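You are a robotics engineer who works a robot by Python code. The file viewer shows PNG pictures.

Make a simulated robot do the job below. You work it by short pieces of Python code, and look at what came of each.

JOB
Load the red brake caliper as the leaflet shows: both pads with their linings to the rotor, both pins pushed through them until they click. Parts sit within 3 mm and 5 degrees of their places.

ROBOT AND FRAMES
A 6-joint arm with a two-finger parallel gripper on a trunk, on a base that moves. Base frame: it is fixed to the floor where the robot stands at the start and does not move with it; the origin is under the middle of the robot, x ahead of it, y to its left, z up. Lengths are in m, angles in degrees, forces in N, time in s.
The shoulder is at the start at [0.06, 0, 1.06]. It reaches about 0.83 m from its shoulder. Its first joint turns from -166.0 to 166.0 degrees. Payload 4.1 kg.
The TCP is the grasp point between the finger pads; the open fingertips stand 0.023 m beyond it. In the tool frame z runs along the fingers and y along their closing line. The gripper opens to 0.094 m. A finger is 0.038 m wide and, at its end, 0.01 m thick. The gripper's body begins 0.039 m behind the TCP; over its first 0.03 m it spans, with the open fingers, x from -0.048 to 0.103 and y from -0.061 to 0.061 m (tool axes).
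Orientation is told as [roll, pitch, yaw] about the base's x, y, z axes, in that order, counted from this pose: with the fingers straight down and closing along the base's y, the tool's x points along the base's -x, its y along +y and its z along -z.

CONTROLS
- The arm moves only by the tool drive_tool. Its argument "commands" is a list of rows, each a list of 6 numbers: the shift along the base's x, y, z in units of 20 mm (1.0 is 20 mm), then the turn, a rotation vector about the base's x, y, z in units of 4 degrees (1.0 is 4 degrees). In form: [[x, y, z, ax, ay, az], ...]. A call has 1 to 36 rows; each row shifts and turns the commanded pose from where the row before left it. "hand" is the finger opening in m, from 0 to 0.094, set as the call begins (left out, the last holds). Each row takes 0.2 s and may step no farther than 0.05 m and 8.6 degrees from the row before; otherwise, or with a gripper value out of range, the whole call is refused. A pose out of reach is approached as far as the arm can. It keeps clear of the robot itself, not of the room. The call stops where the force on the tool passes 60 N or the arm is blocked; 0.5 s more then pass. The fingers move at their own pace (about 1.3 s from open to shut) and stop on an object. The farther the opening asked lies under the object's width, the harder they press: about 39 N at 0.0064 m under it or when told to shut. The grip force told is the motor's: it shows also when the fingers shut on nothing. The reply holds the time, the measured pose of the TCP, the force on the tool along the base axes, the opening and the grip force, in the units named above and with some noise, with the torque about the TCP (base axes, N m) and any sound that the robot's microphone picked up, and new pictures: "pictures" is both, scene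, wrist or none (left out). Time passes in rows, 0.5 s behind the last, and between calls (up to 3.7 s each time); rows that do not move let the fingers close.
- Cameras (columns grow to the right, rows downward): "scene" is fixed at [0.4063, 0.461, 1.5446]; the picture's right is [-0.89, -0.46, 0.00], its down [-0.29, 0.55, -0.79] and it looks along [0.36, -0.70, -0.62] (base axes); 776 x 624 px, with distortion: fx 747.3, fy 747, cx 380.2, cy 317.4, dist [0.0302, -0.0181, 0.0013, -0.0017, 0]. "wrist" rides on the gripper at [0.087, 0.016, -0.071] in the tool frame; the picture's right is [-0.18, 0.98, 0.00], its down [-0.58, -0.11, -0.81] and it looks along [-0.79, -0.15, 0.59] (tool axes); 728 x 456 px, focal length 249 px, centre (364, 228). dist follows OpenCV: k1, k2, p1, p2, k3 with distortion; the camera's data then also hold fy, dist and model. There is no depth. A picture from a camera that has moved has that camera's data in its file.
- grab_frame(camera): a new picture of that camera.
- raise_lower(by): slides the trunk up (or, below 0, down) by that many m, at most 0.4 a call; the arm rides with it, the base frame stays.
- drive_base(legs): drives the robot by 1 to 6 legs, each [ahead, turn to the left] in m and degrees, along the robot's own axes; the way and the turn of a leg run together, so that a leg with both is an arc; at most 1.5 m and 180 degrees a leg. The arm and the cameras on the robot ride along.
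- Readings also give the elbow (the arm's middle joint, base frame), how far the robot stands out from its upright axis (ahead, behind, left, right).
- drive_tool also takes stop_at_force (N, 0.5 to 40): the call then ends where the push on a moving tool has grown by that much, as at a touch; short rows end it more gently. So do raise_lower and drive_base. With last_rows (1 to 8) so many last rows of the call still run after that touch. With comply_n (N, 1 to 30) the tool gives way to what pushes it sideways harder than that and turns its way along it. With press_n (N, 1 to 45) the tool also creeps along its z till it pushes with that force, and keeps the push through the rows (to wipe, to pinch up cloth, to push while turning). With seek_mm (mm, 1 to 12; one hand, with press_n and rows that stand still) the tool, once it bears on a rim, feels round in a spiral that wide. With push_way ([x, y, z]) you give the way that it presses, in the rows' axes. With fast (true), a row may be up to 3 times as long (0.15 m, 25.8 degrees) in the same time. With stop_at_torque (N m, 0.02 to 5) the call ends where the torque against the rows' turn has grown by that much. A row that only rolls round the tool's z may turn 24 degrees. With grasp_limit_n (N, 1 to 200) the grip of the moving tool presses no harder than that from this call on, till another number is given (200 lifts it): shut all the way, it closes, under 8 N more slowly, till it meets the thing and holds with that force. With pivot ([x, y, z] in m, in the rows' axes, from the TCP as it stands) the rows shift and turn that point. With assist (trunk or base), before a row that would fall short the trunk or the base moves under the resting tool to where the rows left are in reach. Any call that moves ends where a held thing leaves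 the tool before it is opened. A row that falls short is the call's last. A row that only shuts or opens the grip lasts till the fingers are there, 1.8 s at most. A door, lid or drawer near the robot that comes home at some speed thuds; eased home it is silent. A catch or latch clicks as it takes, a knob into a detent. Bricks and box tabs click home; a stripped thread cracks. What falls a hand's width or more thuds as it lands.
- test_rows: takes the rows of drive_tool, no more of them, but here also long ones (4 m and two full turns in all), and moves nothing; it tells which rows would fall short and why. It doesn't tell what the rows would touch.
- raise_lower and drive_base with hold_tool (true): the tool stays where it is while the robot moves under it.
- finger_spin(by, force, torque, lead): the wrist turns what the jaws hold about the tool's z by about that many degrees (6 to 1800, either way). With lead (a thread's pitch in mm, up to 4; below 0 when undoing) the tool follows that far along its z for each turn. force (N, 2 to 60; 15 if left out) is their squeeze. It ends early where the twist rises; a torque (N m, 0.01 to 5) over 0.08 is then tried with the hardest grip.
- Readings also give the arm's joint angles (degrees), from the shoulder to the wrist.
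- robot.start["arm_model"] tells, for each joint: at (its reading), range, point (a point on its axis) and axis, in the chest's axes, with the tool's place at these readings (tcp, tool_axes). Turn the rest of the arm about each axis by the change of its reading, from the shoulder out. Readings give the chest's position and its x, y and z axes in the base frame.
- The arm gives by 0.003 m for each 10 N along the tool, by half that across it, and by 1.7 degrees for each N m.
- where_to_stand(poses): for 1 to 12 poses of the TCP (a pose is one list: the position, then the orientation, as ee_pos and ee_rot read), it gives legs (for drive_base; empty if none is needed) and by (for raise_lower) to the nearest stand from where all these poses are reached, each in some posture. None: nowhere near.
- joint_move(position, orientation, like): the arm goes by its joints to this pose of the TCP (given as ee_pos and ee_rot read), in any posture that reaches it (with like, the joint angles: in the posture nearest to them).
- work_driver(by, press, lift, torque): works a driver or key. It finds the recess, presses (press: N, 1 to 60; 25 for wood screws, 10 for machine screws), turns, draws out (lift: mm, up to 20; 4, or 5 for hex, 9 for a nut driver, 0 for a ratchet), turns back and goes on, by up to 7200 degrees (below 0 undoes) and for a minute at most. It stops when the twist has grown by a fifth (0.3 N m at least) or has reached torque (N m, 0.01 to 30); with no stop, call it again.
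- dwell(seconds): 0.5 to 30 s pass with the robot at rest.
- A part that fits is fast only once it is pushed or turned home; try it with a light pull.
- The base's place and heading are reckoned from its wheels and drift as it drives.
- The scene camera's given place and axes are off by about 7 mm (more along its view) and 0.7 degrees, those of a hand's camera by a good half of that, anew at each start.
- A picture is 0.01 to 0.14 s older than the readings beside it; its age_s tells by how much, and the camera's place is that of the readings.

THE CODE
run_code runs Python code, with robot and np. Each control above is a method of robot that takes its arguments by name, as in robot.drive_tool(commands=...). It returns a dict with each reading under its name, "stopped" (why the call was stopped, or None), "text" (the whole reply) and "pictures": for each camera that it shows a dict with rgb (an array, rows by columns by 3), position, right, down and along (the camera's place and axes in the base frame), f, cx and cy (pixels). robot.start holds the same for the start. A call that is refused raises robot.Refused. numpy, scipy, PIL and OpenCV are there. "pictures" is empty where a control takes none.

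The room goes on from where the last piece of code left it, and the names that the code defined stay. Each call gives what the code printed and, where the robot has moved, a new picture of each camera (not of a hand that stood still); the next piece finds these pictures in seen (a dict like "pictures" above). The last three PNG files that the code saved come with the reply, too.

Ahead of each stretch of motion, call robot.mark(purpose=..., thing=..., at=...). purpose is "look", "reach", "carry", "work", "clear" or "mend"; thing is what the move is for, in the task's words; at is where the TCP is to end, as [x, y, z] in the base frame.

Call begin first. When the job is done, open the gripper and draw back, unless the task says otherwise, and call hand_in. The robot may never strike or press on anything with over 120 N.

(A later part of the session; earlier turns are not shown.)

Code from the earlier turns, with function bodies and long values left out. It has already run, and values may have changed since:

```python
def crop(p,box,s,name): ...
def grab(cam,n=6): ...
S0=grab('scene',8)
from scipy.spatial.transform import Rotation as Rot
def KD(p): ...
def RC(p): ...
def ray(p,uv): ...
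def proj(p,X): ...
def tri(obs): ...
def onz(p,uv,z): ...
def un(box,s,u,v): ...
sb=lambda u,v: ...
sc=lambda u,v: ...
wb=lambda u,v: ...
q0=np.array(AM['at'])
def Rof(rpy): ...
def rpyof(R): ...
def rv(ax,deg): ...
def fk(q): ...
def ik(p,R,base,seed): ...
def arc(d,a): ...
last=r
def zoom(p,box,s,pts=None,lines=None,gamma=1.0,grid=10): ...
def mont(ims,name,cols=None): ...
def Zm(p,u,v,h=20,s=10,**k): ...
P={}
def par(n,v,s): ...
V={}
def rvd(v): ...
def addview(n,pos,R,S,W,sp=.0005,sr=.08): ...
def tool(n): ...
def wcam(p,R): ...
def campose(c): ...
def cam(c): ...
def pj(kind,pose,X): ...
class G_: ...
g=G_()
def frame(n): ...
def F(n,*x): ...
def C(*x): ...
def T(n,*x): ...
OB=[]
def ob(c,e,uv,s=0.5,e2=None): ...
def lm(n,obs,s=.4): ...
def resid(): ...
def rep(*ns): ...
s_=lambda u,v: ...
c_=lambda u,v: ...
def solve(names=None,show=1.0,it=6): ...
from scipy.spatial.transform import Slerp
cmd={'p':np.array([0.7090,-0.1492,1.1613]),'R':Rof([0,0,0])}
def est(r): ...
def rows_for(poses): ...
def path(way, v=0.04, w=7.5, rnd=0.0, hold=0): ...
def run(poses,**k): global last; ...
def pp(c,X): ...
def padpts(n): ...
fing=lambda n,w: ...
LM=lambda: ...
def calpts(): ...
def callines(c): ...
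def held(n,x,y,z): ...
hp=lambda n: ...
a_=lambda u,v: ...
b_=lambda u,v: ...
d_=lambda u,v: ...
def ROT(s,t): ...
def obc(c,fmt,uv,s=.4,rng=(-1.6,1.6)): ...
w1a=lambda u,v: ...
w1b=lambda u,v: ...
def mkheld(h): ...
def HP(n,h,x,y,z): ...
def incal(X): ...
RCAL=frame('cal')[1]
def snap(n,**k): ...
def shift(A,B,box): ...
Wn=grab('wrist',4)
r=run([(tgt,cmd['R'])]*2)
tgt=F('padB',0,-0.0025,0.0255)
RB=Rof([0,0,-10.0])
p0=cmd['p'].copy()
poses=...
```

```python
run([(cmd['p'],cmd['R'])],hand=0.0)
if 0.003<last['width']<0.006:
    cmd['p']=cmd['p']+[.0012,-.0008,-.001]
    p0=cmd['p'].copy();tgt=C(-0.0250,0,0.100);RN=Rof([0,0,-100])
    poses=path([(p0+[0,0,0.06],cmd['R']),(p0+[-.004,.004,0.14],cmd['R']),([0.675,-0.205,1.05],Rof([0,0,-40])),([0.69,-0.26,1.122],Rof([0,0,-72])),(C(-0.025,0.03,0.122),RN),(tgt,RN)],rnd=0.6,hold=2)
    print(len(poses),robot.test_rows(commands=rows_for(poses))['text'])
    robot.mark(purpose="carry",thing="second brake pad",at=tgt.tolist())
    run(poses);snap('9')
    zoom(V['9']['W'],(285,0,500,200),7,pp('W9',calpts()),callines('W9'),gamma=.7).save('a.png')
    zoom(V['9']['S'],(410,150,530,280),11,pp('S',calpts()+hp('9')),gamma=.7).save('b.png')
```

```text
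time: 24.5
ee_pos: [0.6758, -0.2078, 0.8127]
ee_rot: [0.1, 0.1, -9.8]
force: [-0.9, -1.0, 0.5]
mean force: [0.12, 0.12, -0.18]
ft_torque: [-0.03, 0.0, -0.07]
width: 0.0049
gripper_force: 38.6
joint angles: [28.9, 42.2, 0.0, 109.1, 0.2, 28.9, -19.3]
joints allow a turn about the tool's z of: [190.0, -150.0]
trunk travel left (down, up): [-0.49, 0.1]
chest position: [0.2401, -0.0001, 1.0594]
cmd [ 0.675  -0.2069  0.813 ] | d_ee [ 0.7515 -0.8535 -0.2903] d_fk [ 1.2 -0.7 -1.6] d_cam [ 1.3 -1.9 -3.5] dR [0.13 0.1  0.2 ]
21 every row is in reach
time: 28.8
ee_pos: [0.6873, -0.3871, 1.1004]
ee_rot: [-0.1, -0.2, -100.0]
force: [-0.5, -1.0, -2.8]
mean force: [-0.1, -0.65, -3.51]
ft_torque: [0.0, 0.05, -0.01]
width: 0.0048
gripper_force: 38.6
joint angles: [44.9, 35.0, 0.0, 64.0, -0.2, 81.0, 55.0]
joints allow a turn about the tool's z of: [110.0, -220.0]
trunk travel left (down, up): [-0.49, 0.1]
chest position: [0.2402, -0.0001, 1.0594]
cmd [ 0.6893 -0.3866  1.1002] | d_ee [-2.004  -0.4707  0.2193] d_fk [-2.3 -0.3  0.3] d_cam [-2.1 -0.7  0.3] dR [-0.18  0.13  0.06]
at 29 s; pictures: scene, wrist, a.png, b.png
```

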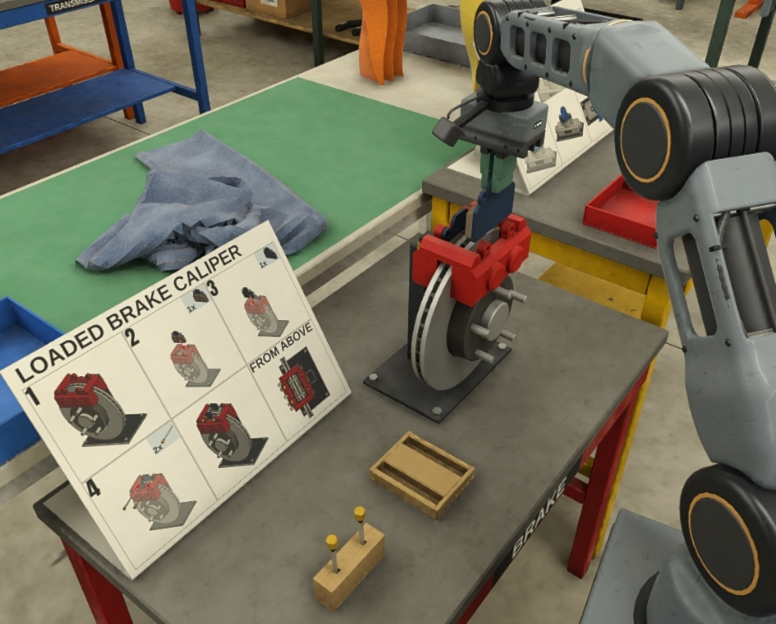

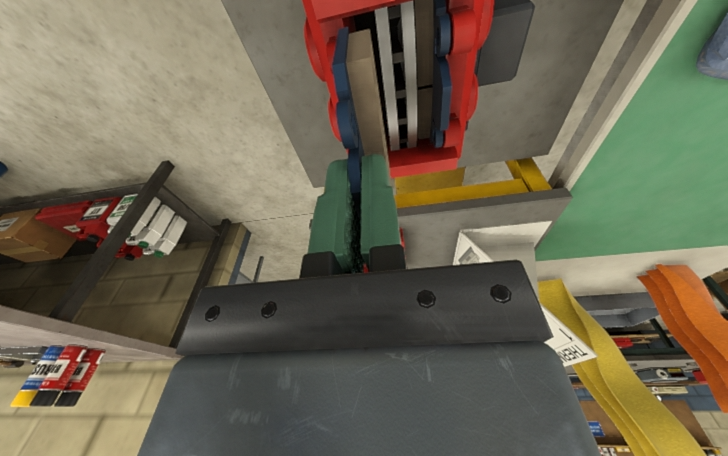

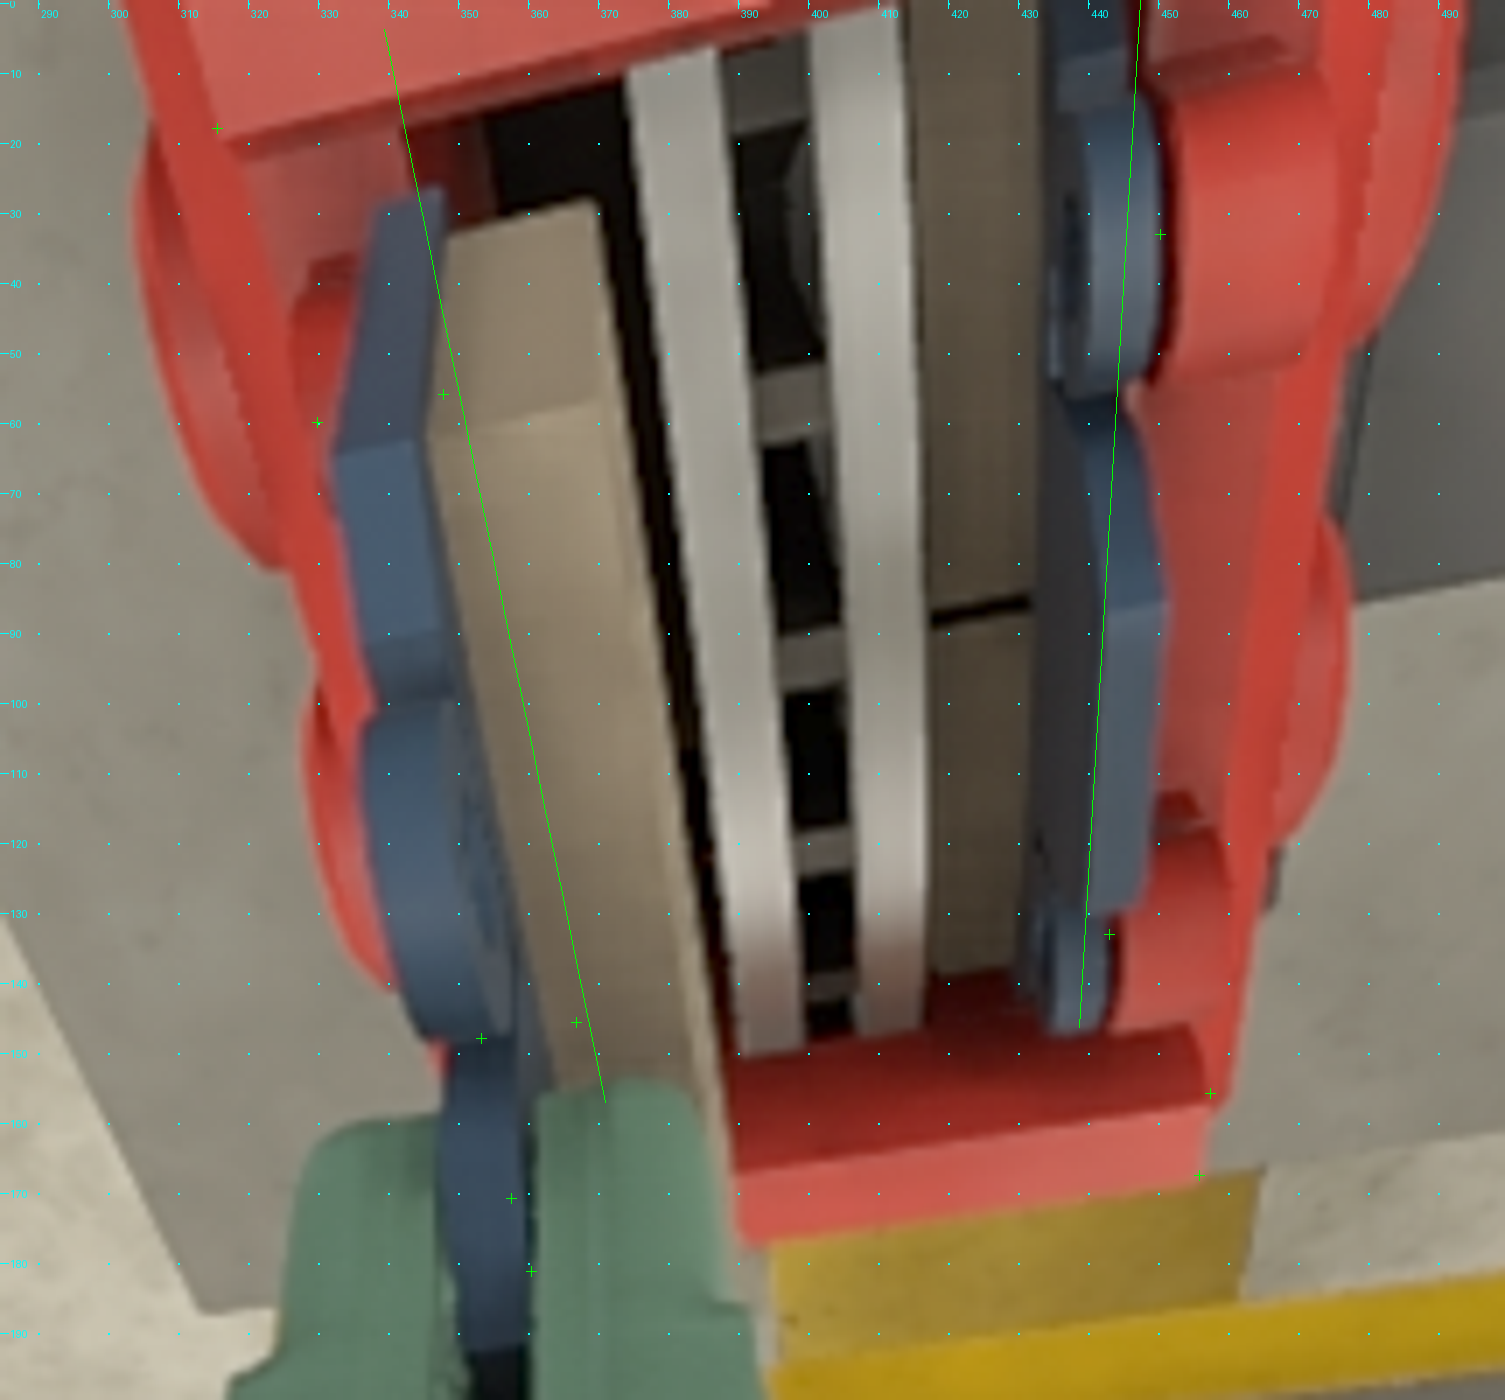

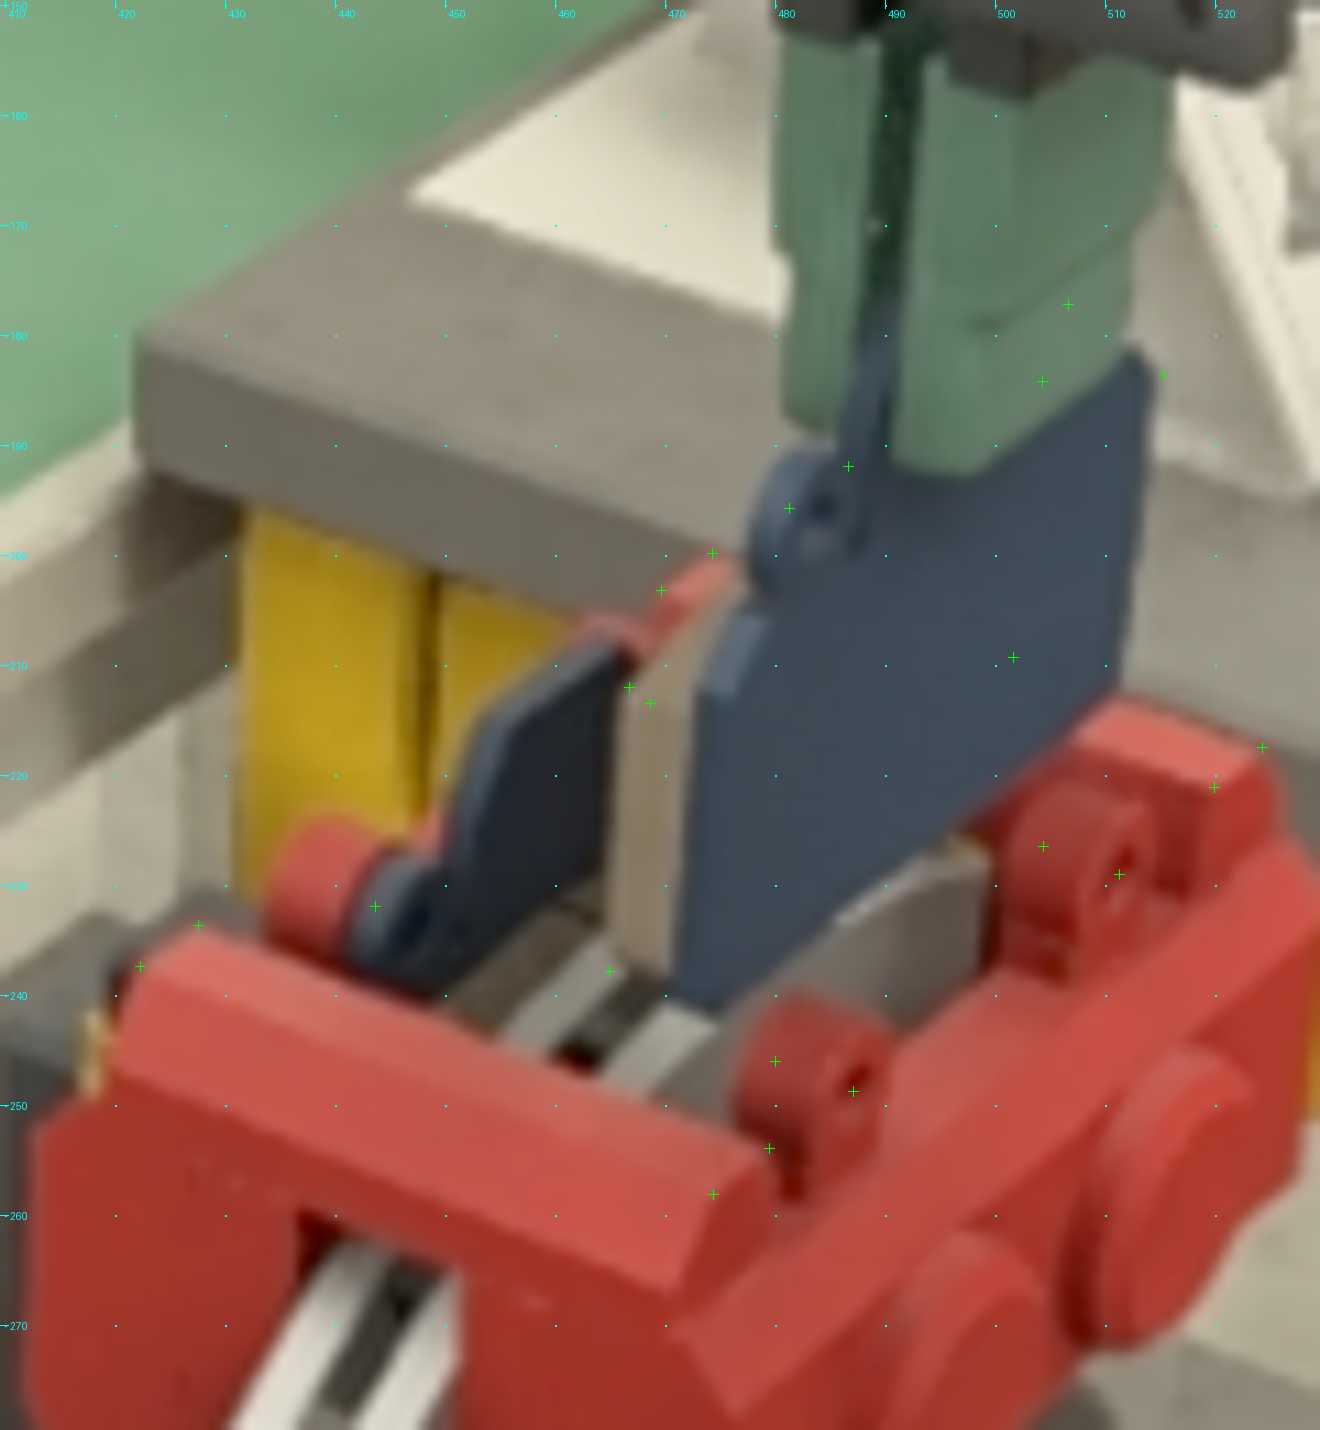

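```python
par('xe',.0285,.002)
old=[o for o in OB if o[1].startswith('C(g.xi,') and 'hy' in o[1]]
OB[:]=[o for o in OB if not(o[1].startswith('C(g.xi,') and 'hy' in o[1]) and 'g.ew' not in o[1]]
for o in old: ob(o[0],o[1].replace('xi','xe'),o[3])
a_=lambda u,v:un((285,0),7,u,v);b_=lambda u,v:un((410,150),11,u,v);e_=lambda u,v:un((255,0),5,u,v)
for uv in [(624,68),(655,350),(695,680),(742,1050)]: obc('W9','ROT(-1,%f)',a_(*uv))
for uv in [(899,20),(917,350),(928,700),(924,1000)]: obc('W9','ROT(1,%f)',a_(*uv))
ob('W9','C(-g.xb,g.yi,g.zt)',a_(222,145));ob('W9','C(g.xb,-g.yi,g.zt)',a_(1211,1103));ob('W9','C(g.xb,-g.yt,g.zt)',a_(1202,1181))
ob('W9','C(g.xb,g.yi,g.zt)',a_(700,21),.5,'C(-g.xb,g.yi,g.zt)');ob('W9','C(g.xb,-g.yi,g.zt)',a_(760,1170),.5,'C(-g.xb,-g.yi,g.zt)');ob('W9','C(g.xb,-g.yt,g.zt)',a_(780,1242),.5,'C(-g.xb,-g.yt,g.zt)')
mkheld('hB')
for e,uv in [('-g.px,-g.pt,g.pz',(331,456)),('-g.px,0,g.pz',(414,440)),('-g.lx,0,g.lz2',(427,438)),('-g.lx,g.lt,g.lz2',(600,398)),('-g.px,-g.pt,g.pb',(376,203)),('-g.px,0,g.pb',(445,185)),('-g.lx,g.lt,g.lb',(594,198)),('-g.lx,0,g.lb',(447,235))]: ob('W9',f"HP('9','hB',{e})",a_(*uv),.5)
for e,uv in [('-g.hy,-g.pt,0',(820,517)),('-g.px,-g.pt,g.pb',(708,1013)),('-g.px,-g.pt,g.pz',(728,700)),('g.px,-g.pt,g.pz',(1156,374))]: ob('S',f"HP('9','hB',{e})",b_(*uv),.6)
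for e,uv in [('C(g.xb,-g.yt,g.zt)',(89,212)),('C(g.xb,-g.yi,g.zt)',(167,413)),('C(-g.xb,-g.yi,g.zt)',(1447,129)),('C(-g.xb,g.yi,g.zt)',(1128,1145)),('C(-g.xb,g.yt,g.zt)',(1115,1195))]: ob('W6',e,e_(*uv),.6)
ob('W6','C(-g.xe,-g.hy,0)',(482.1,98));ob('W6','C(-g.xe,g.hy,0)',(462.6,204.7),1)
for uv in [(602,335),(640,650),(708,1050)]: obc('W6','ROT(1,%f)',e_(*uv))
for uv in [(878,280),(888,650),(867,1040)]: obc('W6','ROT(-1,%f)',e_(*uv))
solve();rep('sT','sR','wT','wR','cal','hy','xo','xi','xe','yi','zl','zt','rh','pb','hAT','hAR','hBT','hBR','vT4','vT6','vT9','vR9','pin1','pin2')
for e in [(g.px,-g.pt,g.pb),(-g.px,-g.pt,g.pb),(g.lx,g.lt,g.lb),(-g.lx,g.lt,g.lb),(g.hy,0,0),(-g.hy,0,0)]: print(incal(HP('9','hB',*e)),incal(HP('6','hA',*e)))
```

```text
rms 0.28410921129030764 2
   W1 T('1',-g.fx,g.fy,g.fz) [-0.3  2.2]
   S HP('4','hA',0,g.lt,g.lb) [-0.2 -1.2]
   W6 C(-g.xb,g.yi,g.zt) [ 0.9 -0.5]
sT [-0.      0.0014 -0.0024] +- [0.0018 0.0017 0.0017]
sR [-0.3556  0.5986  0.1959] +- [0.0962 0.1021 0.0782]
wT [0.0027 0.0016 0.0001] +- [0.0004 0.0003 0.0005]
wR [-0.0048  0.1772 -0.3305] +- [0.0762 0.0927 0.0814]
cal [ 0.7139 -0.3914  1.0001 -9.9091] +- [0.0003 0.0003 0.0006 0.1119]
hy [0.032] +- [0.0001]
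xo [0.0412] +- [0.0002]
xi [0.0298] +- [0.0001]
xe [0.0286] +- [0.0002]
yi [0.0536] +- [0.0001]
zl [-0.0126] +- [0.0003]
zt [0.0033] +- [0.0002]
rh [0.0114] +- [0.0001]
pb [-0.0594] +- [0.0008]
hAT [0.0001 0.     0.0015] +- [0.0003 0.0002 0.0007]
hAR [ 0.3862 -0.1535 -0.0299] +- [0.2207 0.2496 0.2386]
hBT [ 0.0013 -0.0001 -0.0008] +- [0.0004 0.0002 0.0008]
hBR [-0.095  -0.1165 -0.1599] +- [0.226  0.2526 0.2921]
vT4 [-0.     -0.0004  0.0001] +- [0.0003 0.0004 0.0004]
vT6 [-0.0001  0.0003  0.    ] +- [0.0003 0.0003 0.0003]
vT9 [ 0.0001  0.0003 -0.    ] +- [0.0004 0.0004 0.0004]
vR9 [ 0.0255 -0.0132  0.0025] +- [0.0765 0.0765 0.0679]
pin1 [ 0.691  -0.0154  0.8235] +- [0.0007 0.0007 0.0009]
pin2 [0.7003 0.0327 0.823 ] +- [0.0008 0.0009 0.0012]
[-29.3 -48.6  16.2] [ 28.4  50.5 -59.6]
[-29.6  50.9  15.7] [ 28.2 -49.  -59.7]
[-13.8 -46.6  19.2] [ 12.9  48.6 -56.6]
[-14.1  49.   18.8] [ 12.7 -47.  -56.7]
[-24.4 -30.6  75.5] [23.3 32.7 -0.2]
[-24.6  33.5  75.2] [ 23.1 -31.3  -0.2]
at 29 s; pictures: none, as the robot has not moved
```

```python
RCAL=frame('cal')[1]
p0=cmd['p'].copy();off=RCAL@np.array([.0016,-.0014,0])
poses=[(p0+off-[0,0,d],cmd['R']) for d in [.004,.009,.014,.019,.024,.029,.034,.039,.044,.049,.054,.059,.064,.069]]
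robot.mark(purpose="carry",thing="second brake pad",at=(p0+off-[0,0,.0755]).tolist())
r=run(poses,stop_at_force=6);print(r['stopped'],incal(r['pe']),incal(r['pfk']))
snap('10')
for e in [(g.hy,0,0),(-g.hy,0,0)]: print(incal(HP('10','hB',*e)))
zoom(V['10']['W'],(255,0,555,260),5,pp('W10',calpts()),gamma=.6).save('a.png')
```

```text
time: 32.1
ee_pos: [0.6899, -0.3872, 1.0319]
ee_rot: [-0.1, -0.2, -100.0]
force: [-0.3, 1.0, -3.6]
ft_torque: [0.0, 0.05, -0.02]
width: 0.0048
gripper_force: 38.5
joint angles: [44.8, 37.6, 0.0, 71.5, -0.2, 70.9, 55.1]
joints allow a turn about the tool's z of: [110.0, -220.0]
trunk travel left (down, up): [-0.49, 0.1]
chest position: [0.2401, -0.0002, 1.0594]
cmd [ 0.6906 -0.3883  1.0312] | d_ee [-0.7392  1.0837  0.7193] d_fk [-1.3  0.5  0.5] d_cam [-1.3 -1.  -1.4] dR [-0.16  0.16  0.1 ]
None [-24.6  -0.9  31. ] [-24.9  -0.7  31.6]
[-22.  -31.4   6.5]
[-22.3  32.7   6.2]
at 32 s; pictures: scene, wrist, a.png
```

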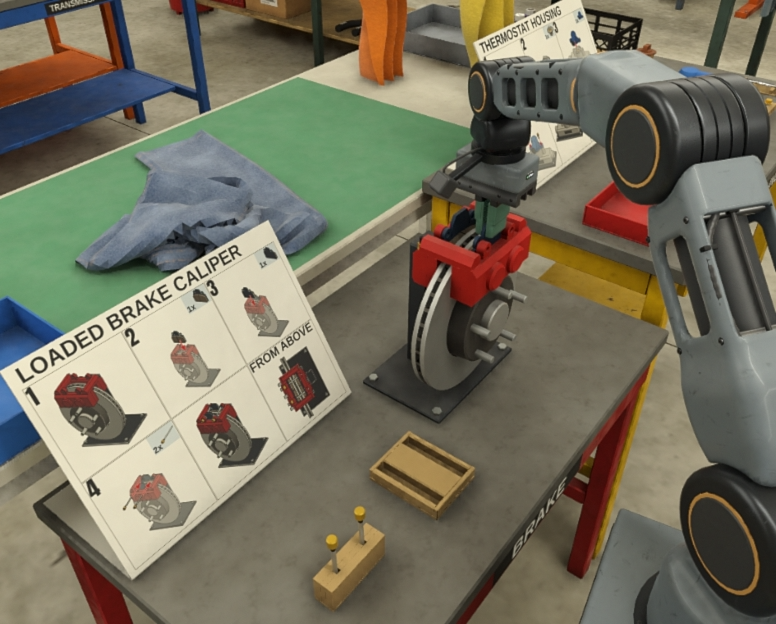

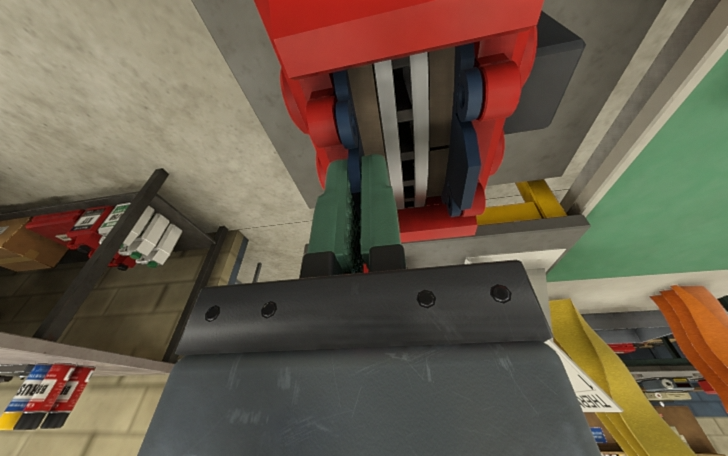

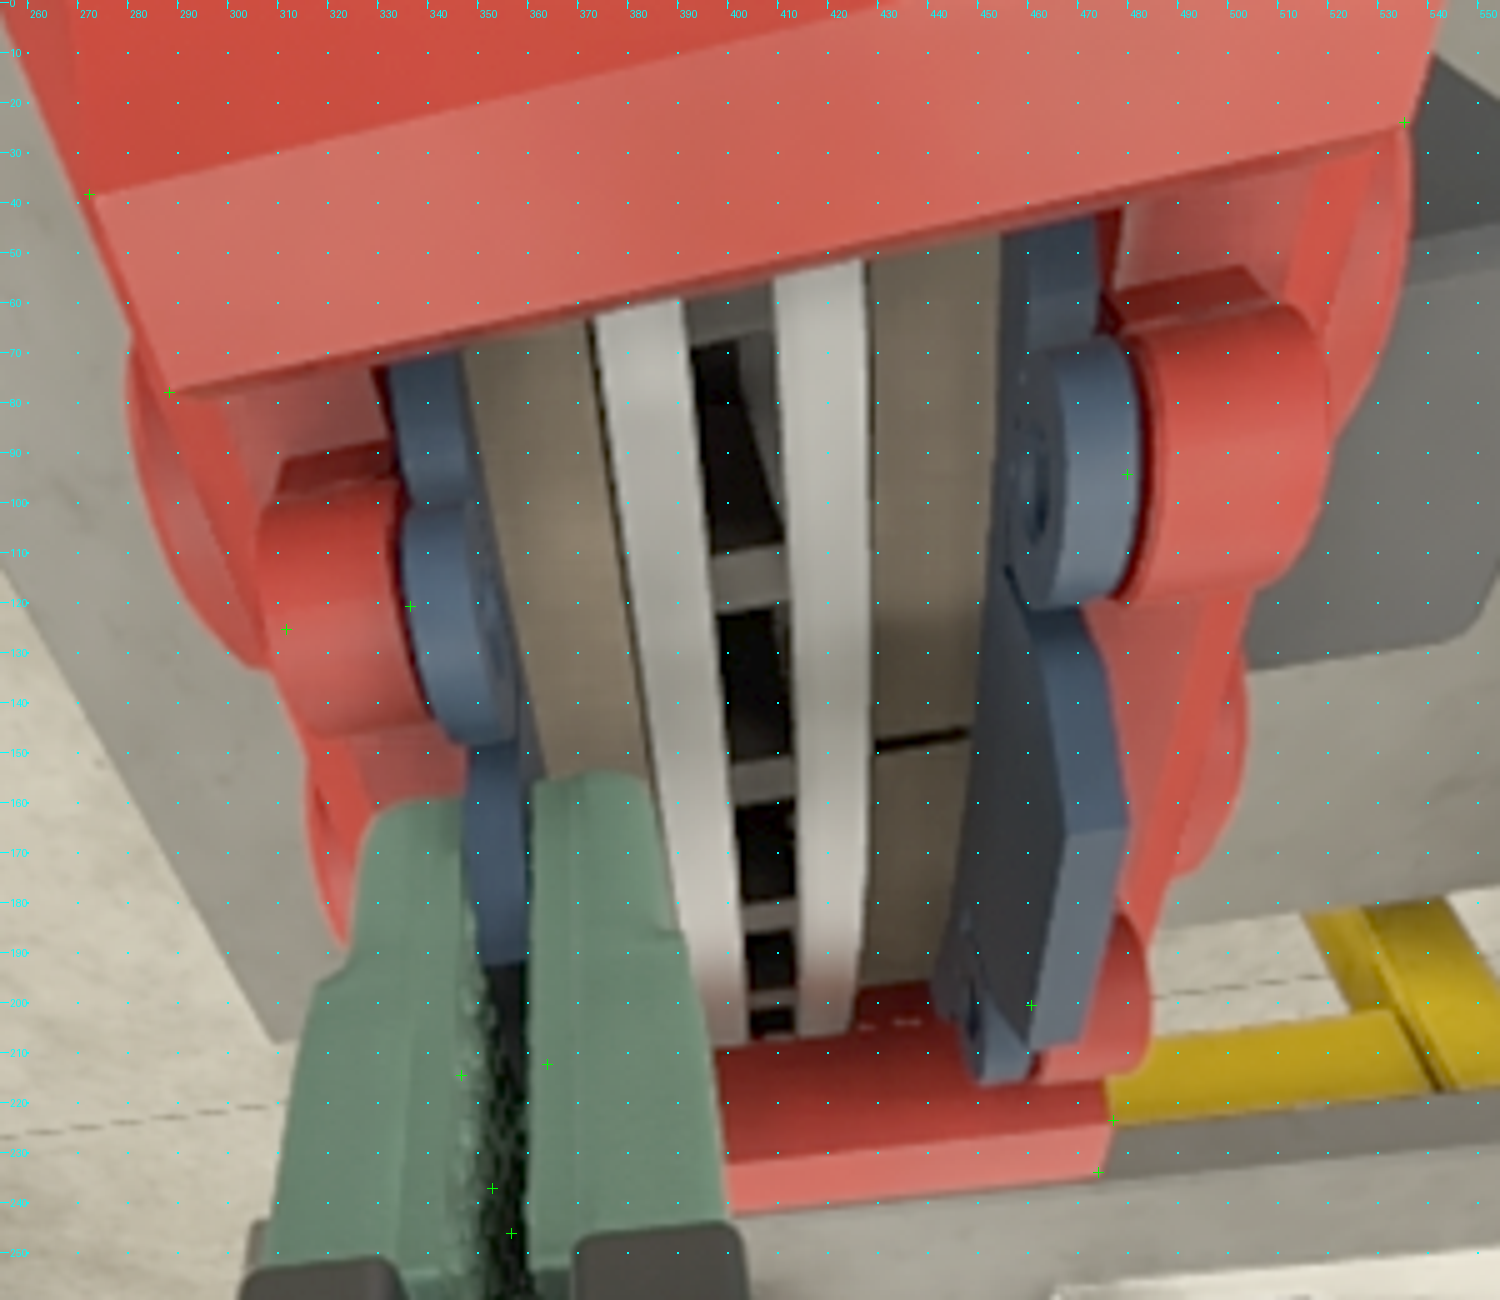

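```python
p0=cmd['p'].copy();off=RCAL@np.array([-.0003,-.0004,0])
poses=[(p0+off-[0,0,d],cmd['R']) for d in [.002,.004,.0055,.007,.0085,.010]]
r=run(poses,stop_at_force=6);print(r['stopped'],incal(r['pe']),incal(r['pfk']))
snap('11')
for e in [(g.hy,0,0),(-g.hy,0,0)]: print(incal(HP('11','hB',*e)))
zoom(V['11']['W'],(295,80,375,165),14,gamma=.6).save('a.png')
```

```text
time: 34.0
ee_pos: [0.6883, -0.389, 1.0257]
ee_rot: [0.0, 0.2, -99.9]
force: [-0.2, -0.3, -2.0]
ft_torque: [0.04, 0.0, 0.0]
width: 0.0048
gripper_force: 39.4
joint angles: [45.0, 38.1, 0.0, 71.8, 0.2, 70.1, 54.8]
joints allow a turn about the tool's z of: [110.0, -220.0]
trunk travel left (down, up): [-0.49, 0.1]
chest position: [0.2402, -0.0003, 1.0593]
stopped in row 6: the force on the tool changed by as much as was asked; the commanded pose now lies on the row's line, as far along as the tool got
cmd [ 0.6903 -0.3886  1.0212] | d_ee [-1.9748 -0.3739  4.5193] d_fk [-0.9 -0.3  4. ] d_cam [-1.1 -0.7  3.4] dR [ 0.14 -0.09  0.07]
stopped in row 6: the force on the tool changed by as much as was asked; the commanded pose now lies on the row's line, as far along as the tool got [-25.  -2.  25.] [-24.6  -1.8  25.1]
[-22.  -32.4   0.1]
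[-22.2  31.7   0.1]
at 34 s; pictures: scene, wrist, a.png
```

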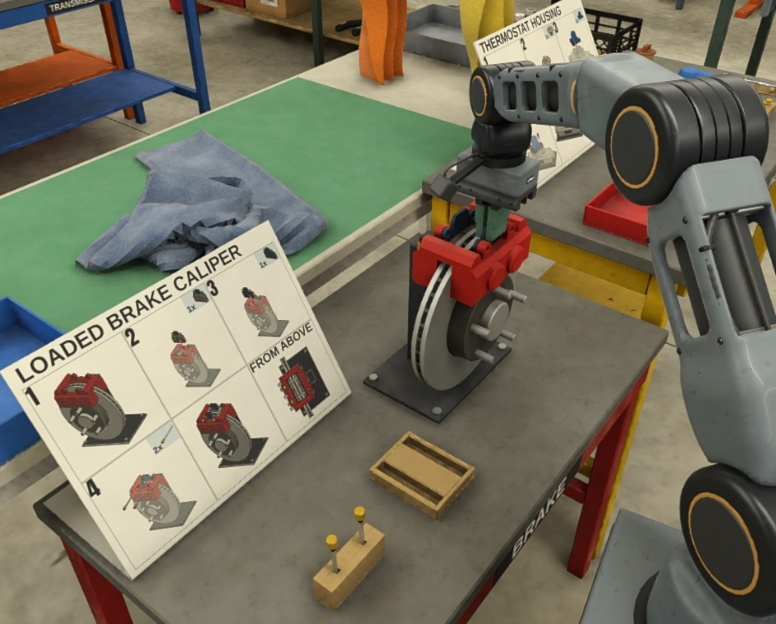

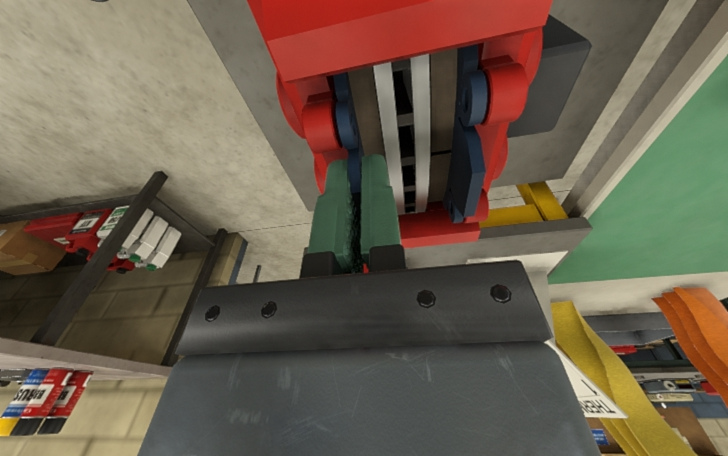

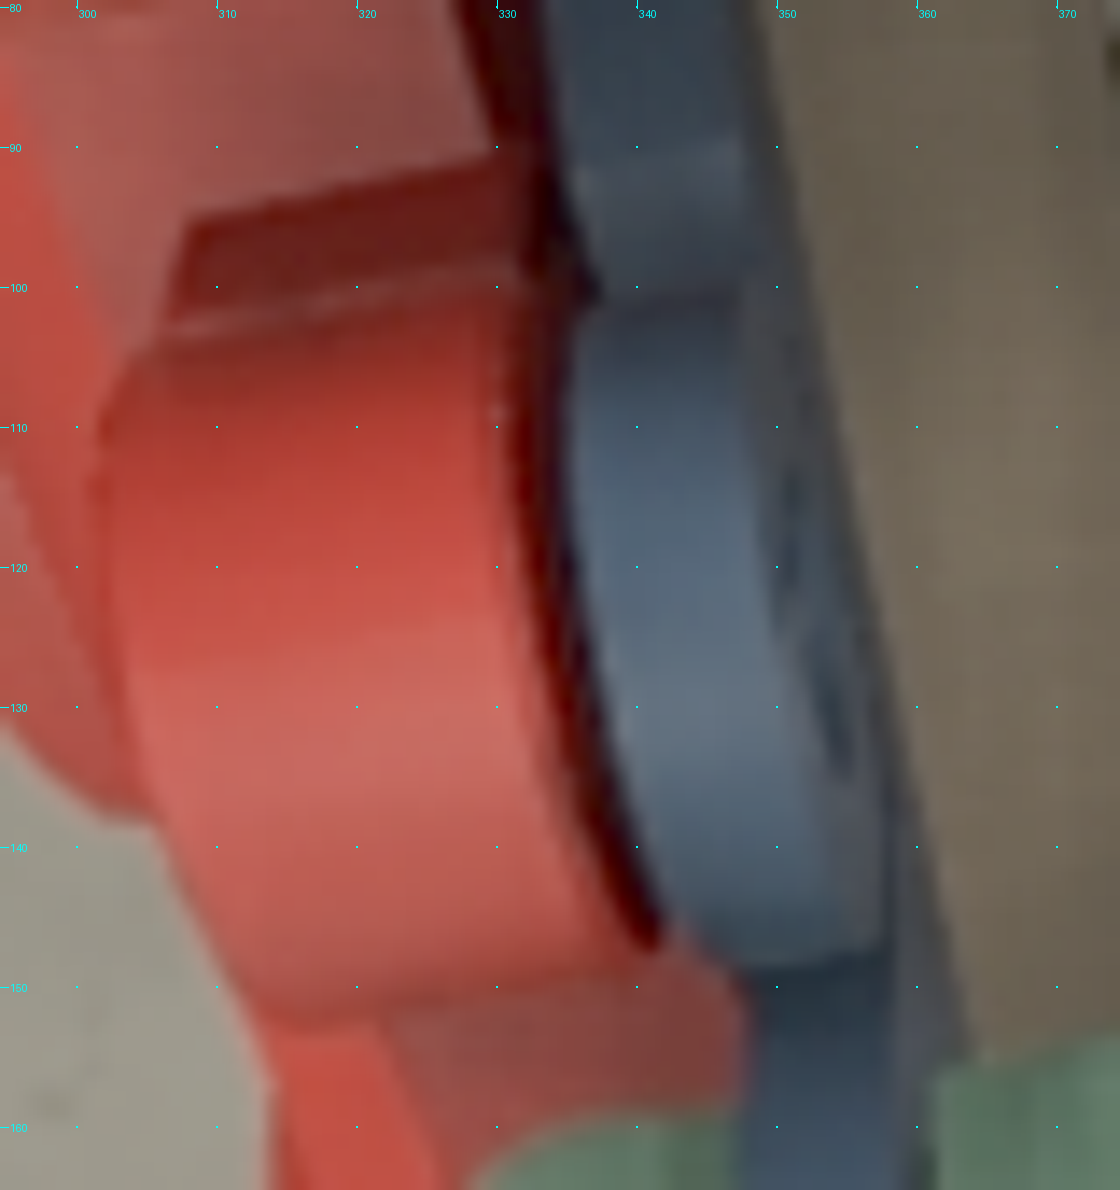

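```python
cmd['p'][2]=1.0255
def circ(c0,ax,r_,n=40):
    ax=ax/np.linalg.norm(ax);u=np.cross(ax,[.3,.9,.1]);u/=np.linalg.norm(u);v=np.cross(ax,u)
    return [c0+r_*(u*np.cos(t)+v*np.sin(t)) for t in np.linspace(0,2*np.pi,n)]
rep('hole1','hole2','pin1','pin2')
ax=P['hole1']-P['pin1'];ax/=np.linalg.norm(ax)
L=[pp('W2',circ(P['pin1']+ax*d,ax,r_)) for d,r_ in [(0,.006),(.001,.007),(.013,.007),(.0225,.0032),(.04,.003),(.0627,.003)]]
zoom(V['2']['W'],(560,15,728,130),8,lines=L,gamma=.8).save('a.png')
L=[pp('S',circ(P['pin1']+ax*d,ax,r_)) for d,r_ in [(0,.006),(.013,.007),(.0225,.0032),(.0627,.003)]]
zoom(S0,(335,495,385,555),14,lines=L,gamma=.8).save('b.png')
base=(0.2401,-0.0002,0.03,1.0594)
Rup=RCAL@np.array([[0,0,1],[0,-1,0],[1,0,0.]])
sv=dict(cmd);cmd.update(p=np.array([0.691,-0.006,0.835]),R=RN)
def slerp(A,B,t): return Slerp([0,1],Rot.from_matrix([A,B]))(t).as_matrix()
def carry(yy): return path([(cmd['p']+[0,0,.075],cmd['R']),(C(-0.155,0.2,0.0),slerp(cmd['R'],Rup,.5)),(C(-0.175,yy+.02,0.012),Rup),(C(-0.163,yy,0.009),Rup)],rnd=0.7,hold=2)
for yy in(-.032,.032):
    q,_=ik(cmd['p'],cmd['R'],base,q0)
    for p,R in carry(yy):
        q,e=ik(p,R,base,q);print(q.round(0),round(e,3),incal(p+R@[-.009,0,.11]))
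cmd.update(sv)
```

```text
hole1 [ 0.6891 -0.0165  0.7607] +- [0.0007 0.0007 0.0011]
hole2 [0.6978 0.0328 0.7608] +- [0.0008 0.0008 0.001 ]
pin1 [ 0.691  -0.0154  0.8235] +- [0.0007 0.0007 0.0009]
pin2 [0.7003 0.0327 0.823 ] +- [0.0008 0.0009 0.0012]
[  1.  32.   0. 119.   0.  29.  99.] 0.0 [ -88.9  366.7 -259.9]
[  1.  28.   0. 119.   0.  33.  99.] 0.0 [ -88.9  366.7 -229.5]
[  2.  22.   0. 121.   2.  35.  97.] 0.0 [ -89.1  362.3 -200.8]
[  7.  18.   0. 125.   9.  32.  91.] 0.0 [ -89.2  350.4 -186.9]
[ 12.  13.   0. 130.  19.  28.  82.] 0.0 [ -88.9  336.4 -174.9]
[ 17.  10.   0. 134.  31.  27.  69.] 0.0 [ -88.3  321.6 -161.9]
[ 23.   7.   0. 137.  44.  27.  56.] 0.0 [ -87.5  306.1 -147.9]
[ 30.   4.   0. 139.  56.  29.  44.] 0.0 [ -86.5  289.6 -132.8]
[ 36.   2.   0. 141.  65.  33.  35.] 0.0 [ -85.7  272.2 -116.8]
[ 43.   1.   0. 143.  72.  38.  28.] 0.0 [ -85.   253.7 -100. ]
[ 49.   1.   0. 143.  77.  44.  23.] 0.0 [-84.  233.6 -83.7]
[ 55.   3.   0. 143.  82.  49.  19.] 0.0 [-80.3 210.  -72. ]
[ 61.   7.   0. 142.  86.  54.  16.] 0.0 [-75.5 184.  -62.6]
[ 65.  10.   0. 140.  89.  59.  14.] 0.0 [-71.4 156.9 -52.8]
[ 69.  14.   0. 138.  93.  64.  13.] 0.0 [-68.1 128.8 -42.7]
[ 72.  18.   0. 136.  96.  69.  14.] 0.0 [-65.6  99.6 -32.5]
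[ 75.  22.   0. 134.  99.  73.  15.] 0.0 [-64.1  69.5 -22.3]
[ 77.  25.   0. 132. 103.  77.  17.] 0.0 [-63.6  38.5 -12.3]
[ 79.  28.   0. 129. 107.  81.  19.] 0.0 [-63.8   6.8  -2.8]
[ 79.  31.   0. 126. 109.  82.  21.] 0.0 [-60.1 -19.1   1.5]
[ 79.  33.   0. 123. 110.  81.  23.] 0.0 [-53. -32.  -0.]
[ 79.  33.   0. 123. 110.  81.  23.] 0.0 [-53. -32.  -0.]
[ 79.  33.   0. 123. 110.  81.  23.] 0.0 [-53. -32.  -0.]
[  1.  32.   0. 119.   0.  29.  99.] 0.0 [ -88.9  366.7 -259.9]
[  1.  28.   0. 119.   0.  33.  99.] 0.0 [ -88.9  366.7 -229.5]
[  2.  22.   0. 121.   2.  35.  97.] 0.0 [ -89.1  362.3 -200.8]
[  7.  18.   0. 125.   9.  32.  91.] 0.0 [ -89.2  350.4 -186.9]
[ 12.  13.   0. 130.  19.  28.  82.] 0.0 [ -88.9  336.4 -174.9]
[ 17.  10.   0. 134.  31.  27.  69.] 0.0 [ -88.3  321.6 -161.9]
[ 23.   7.   0. 137.  44.  27.  56.] 0.0 [ -87.5  306.1 -147.9]
[ 30.   4.   0. 139.  56.  29.  44.] 0.0 [ -86.5  289.6 -132.8]
[ 36.   2.   0. 141.  65.  33.  35.] 0.0 [ -85.7  272.2 -116.8]
[ 43.   1.   0. 143.  72.  38.  28.] 0.0 [ -85.   253.7 -100. ]
[ 49.   1.   0. 144.  77.  44.  23.] 0.0 [-84.  234.6 -83.7]
[ 54.   3.   0. 144.  83.  48.  19.] 0.0 [-80.3 216.3 -72. ]
[ 59.   5.   0. 144.  88.  53.  15.] 0.0 [-75.5 197.9 -62.6]
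[ 63.   8.   0. 144.  92.  58.  13.] 0.0 [-71.4 178.4 -52.8]
[ 66.  11.   0. 143.  96.  63.  11.] 0.0 [-68.1 157.9 -42.7]
[ 69.  14.   0. 143. 100.  68.  11.] 0.0 [-65.6 136.3 -32.5]
[ 71.  17.   0. 142. 104.  73.  11.] 0.0 [-64.1 113.8 -22.3]
[ 73.  21.   0. 141. 108.  77.  12.] 0.0 [-63.6  90.5 -12.3]
[ 74.  23.   0. 140. 112.  81.  13.] 0.0 [-63.8  66.2  -2.8]
[ 75.  26.   0. 138. 114.  83.  15.] 0.0 [-60.1  44.7   1.5]
[ 74.  28.   0. 135. 115.  83.  16.] 0.0 [-53.  32.  -0.]
[ 74.  28.   0. 135. 115.  83.  16.] 0.0 [-53.  32.  -0.]
[ 74.  28.   0. 135. 115.  83.  16.] 0.0 [-53.  32.  -0.]
at 34 s; pictures: a.png, b.png
```

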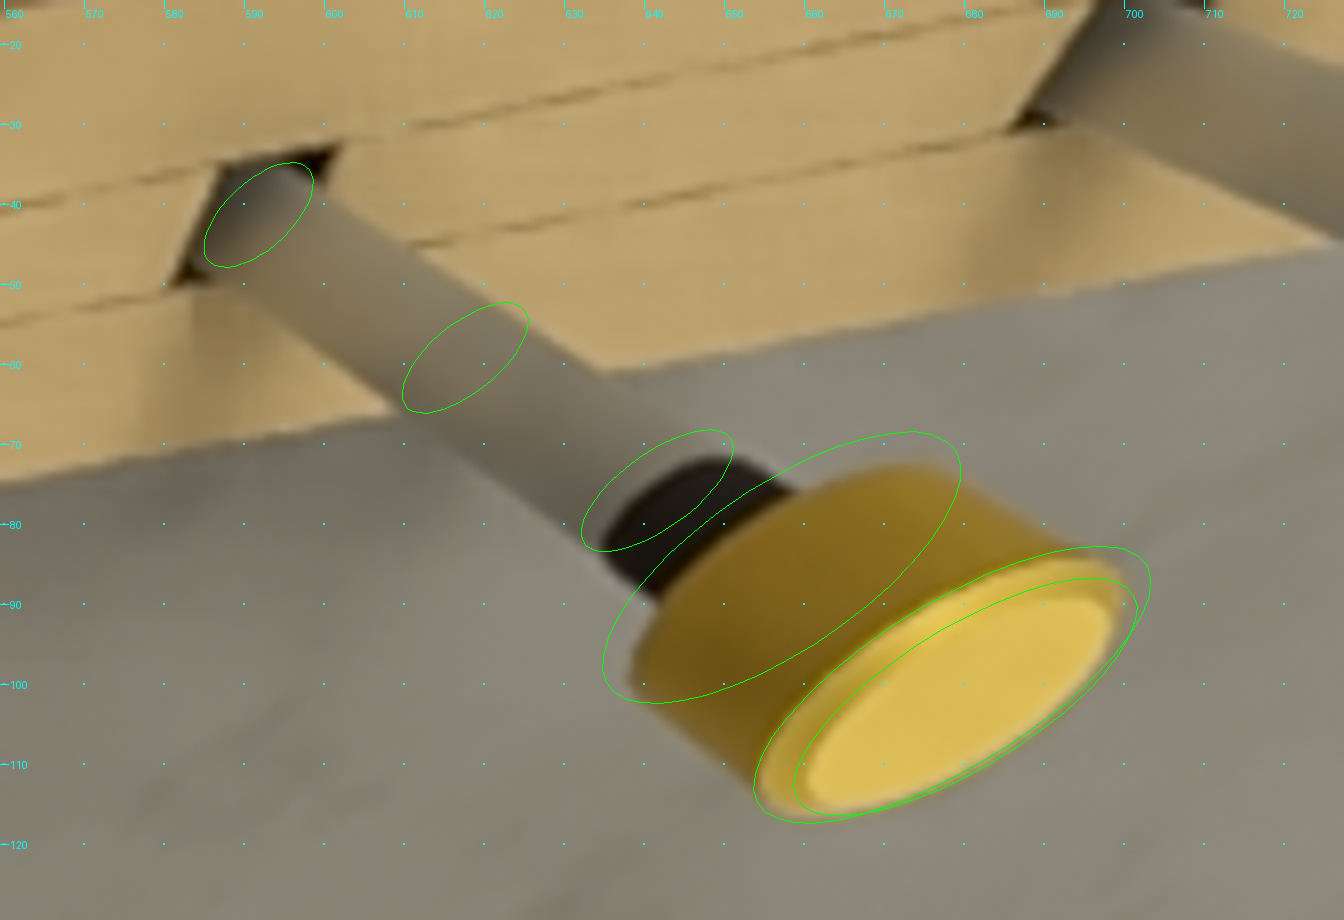

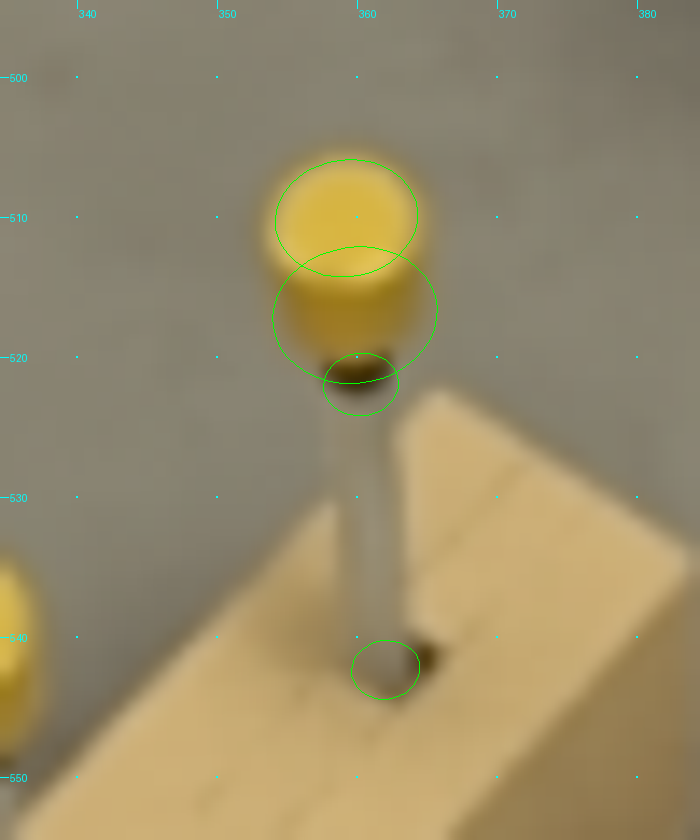

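```python
robot.mark(purpose="clear",thing="second brake pad",at=(cmd['p']+[0,0,.04]).tolist())
run([(cmd['p'],cmd['R'])],hand=0.03);snap('12')
zoom(V['12']['W'],(295,80,375,165),10,gamma=.6).save('a.png')
cmd['p']=cmd['p']+[-.0009,0,0]
PX=0.009
tgt=np.array([0.6895,-0.0158,0.836])+RN@[PX,0,0];p0=cmd['p'].copy()
poses=path([(p0+[0,0,.045],RN),([0.69,-0.28,1.075],RN),(tgt+[0,-.02,0.10],RN),(tgt+[0,0,.04],RN),(tgt,RN)],v=0.04,rnd=0.6,hold=1)
print(len(poses),robot.test_rows(commands=rows_for(poses))['text'])
robot.mark(purpose="reach",thing="first pin",at=tgt.tolist())
run(poses);snap('13')
zoom(V['13']['W'],(270,40,450,250),6,pp('W13',[P[n] for n in('pin1','pin2','hole1','hole2')]+fing('13',.03)),gamma=.7).save('b.png')
zoom(V['13']['S'],(410,170,530,290),10,gamma=.7).save('c.png')
```

```text
time: 34.9
ee_pos: [0.6883, -0.3891, 1.0256]
ee_rot: [0.0, 0.2, -99.9]
force: [-0.2, 0.2, 0.3]
mean force: [0.03, 0.19, -0.47]
ft_torque: [0.0, 0.0, 0.02]
width: 0.0295
gripper_force: 0.2
joint angles: [45.0, 38.1, 0.0, 71.8, 0.2, 70.1, 54.8]
joints allow a turn about the tool's z of: [110.0, -220.0]
trunk travel left (down, up): [-0.49, 0.1]
chest position: [0.24, -0.0002, 1.0594]
cmd [ 0.6903 -0.3886  1.0255] | d_ee [-1.9748 -0.4739  0.1   ] d_fk [-0.9 -0.3 -0.3] d_cam [-1.1 -0.9 -0.9] dR [ 0.14 -0.09  0.07]
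17 every row is in reach
time: 38.6
ee_pos: [0.6897, -0.0088, 0.8347]
ee_rot: [0.0, 0.2, -99.9]
force: [-0.4, -0.7, 0.0]
ft_torque: [-0.04, -0.05, 0.01]
width: 0.0295
gripper_force: 0.1
joint angles: [1.3, 34.4, 0.0, 119.0, 0.2, 26.5, 98.5]
joints allow a turn about the tool's z of: [70.0, -270.0]
trunk travel left (down, up): [-0.49, 0.1]
chest position: [0.2399, -0.0001, 1.0594]
cmd [ 0.6911 -0.0069  0.836 ] | d_ee [-1.3628 -1.8633 -1.3   ] d_fk [-1.4 -2.  -1.4] d_cam [-1.4 -2.3 -1.1] dR [ 0.12 -0.1   0.09]
at 39 s; pictures: scene, wrist, a.png, b.png, c.png
```

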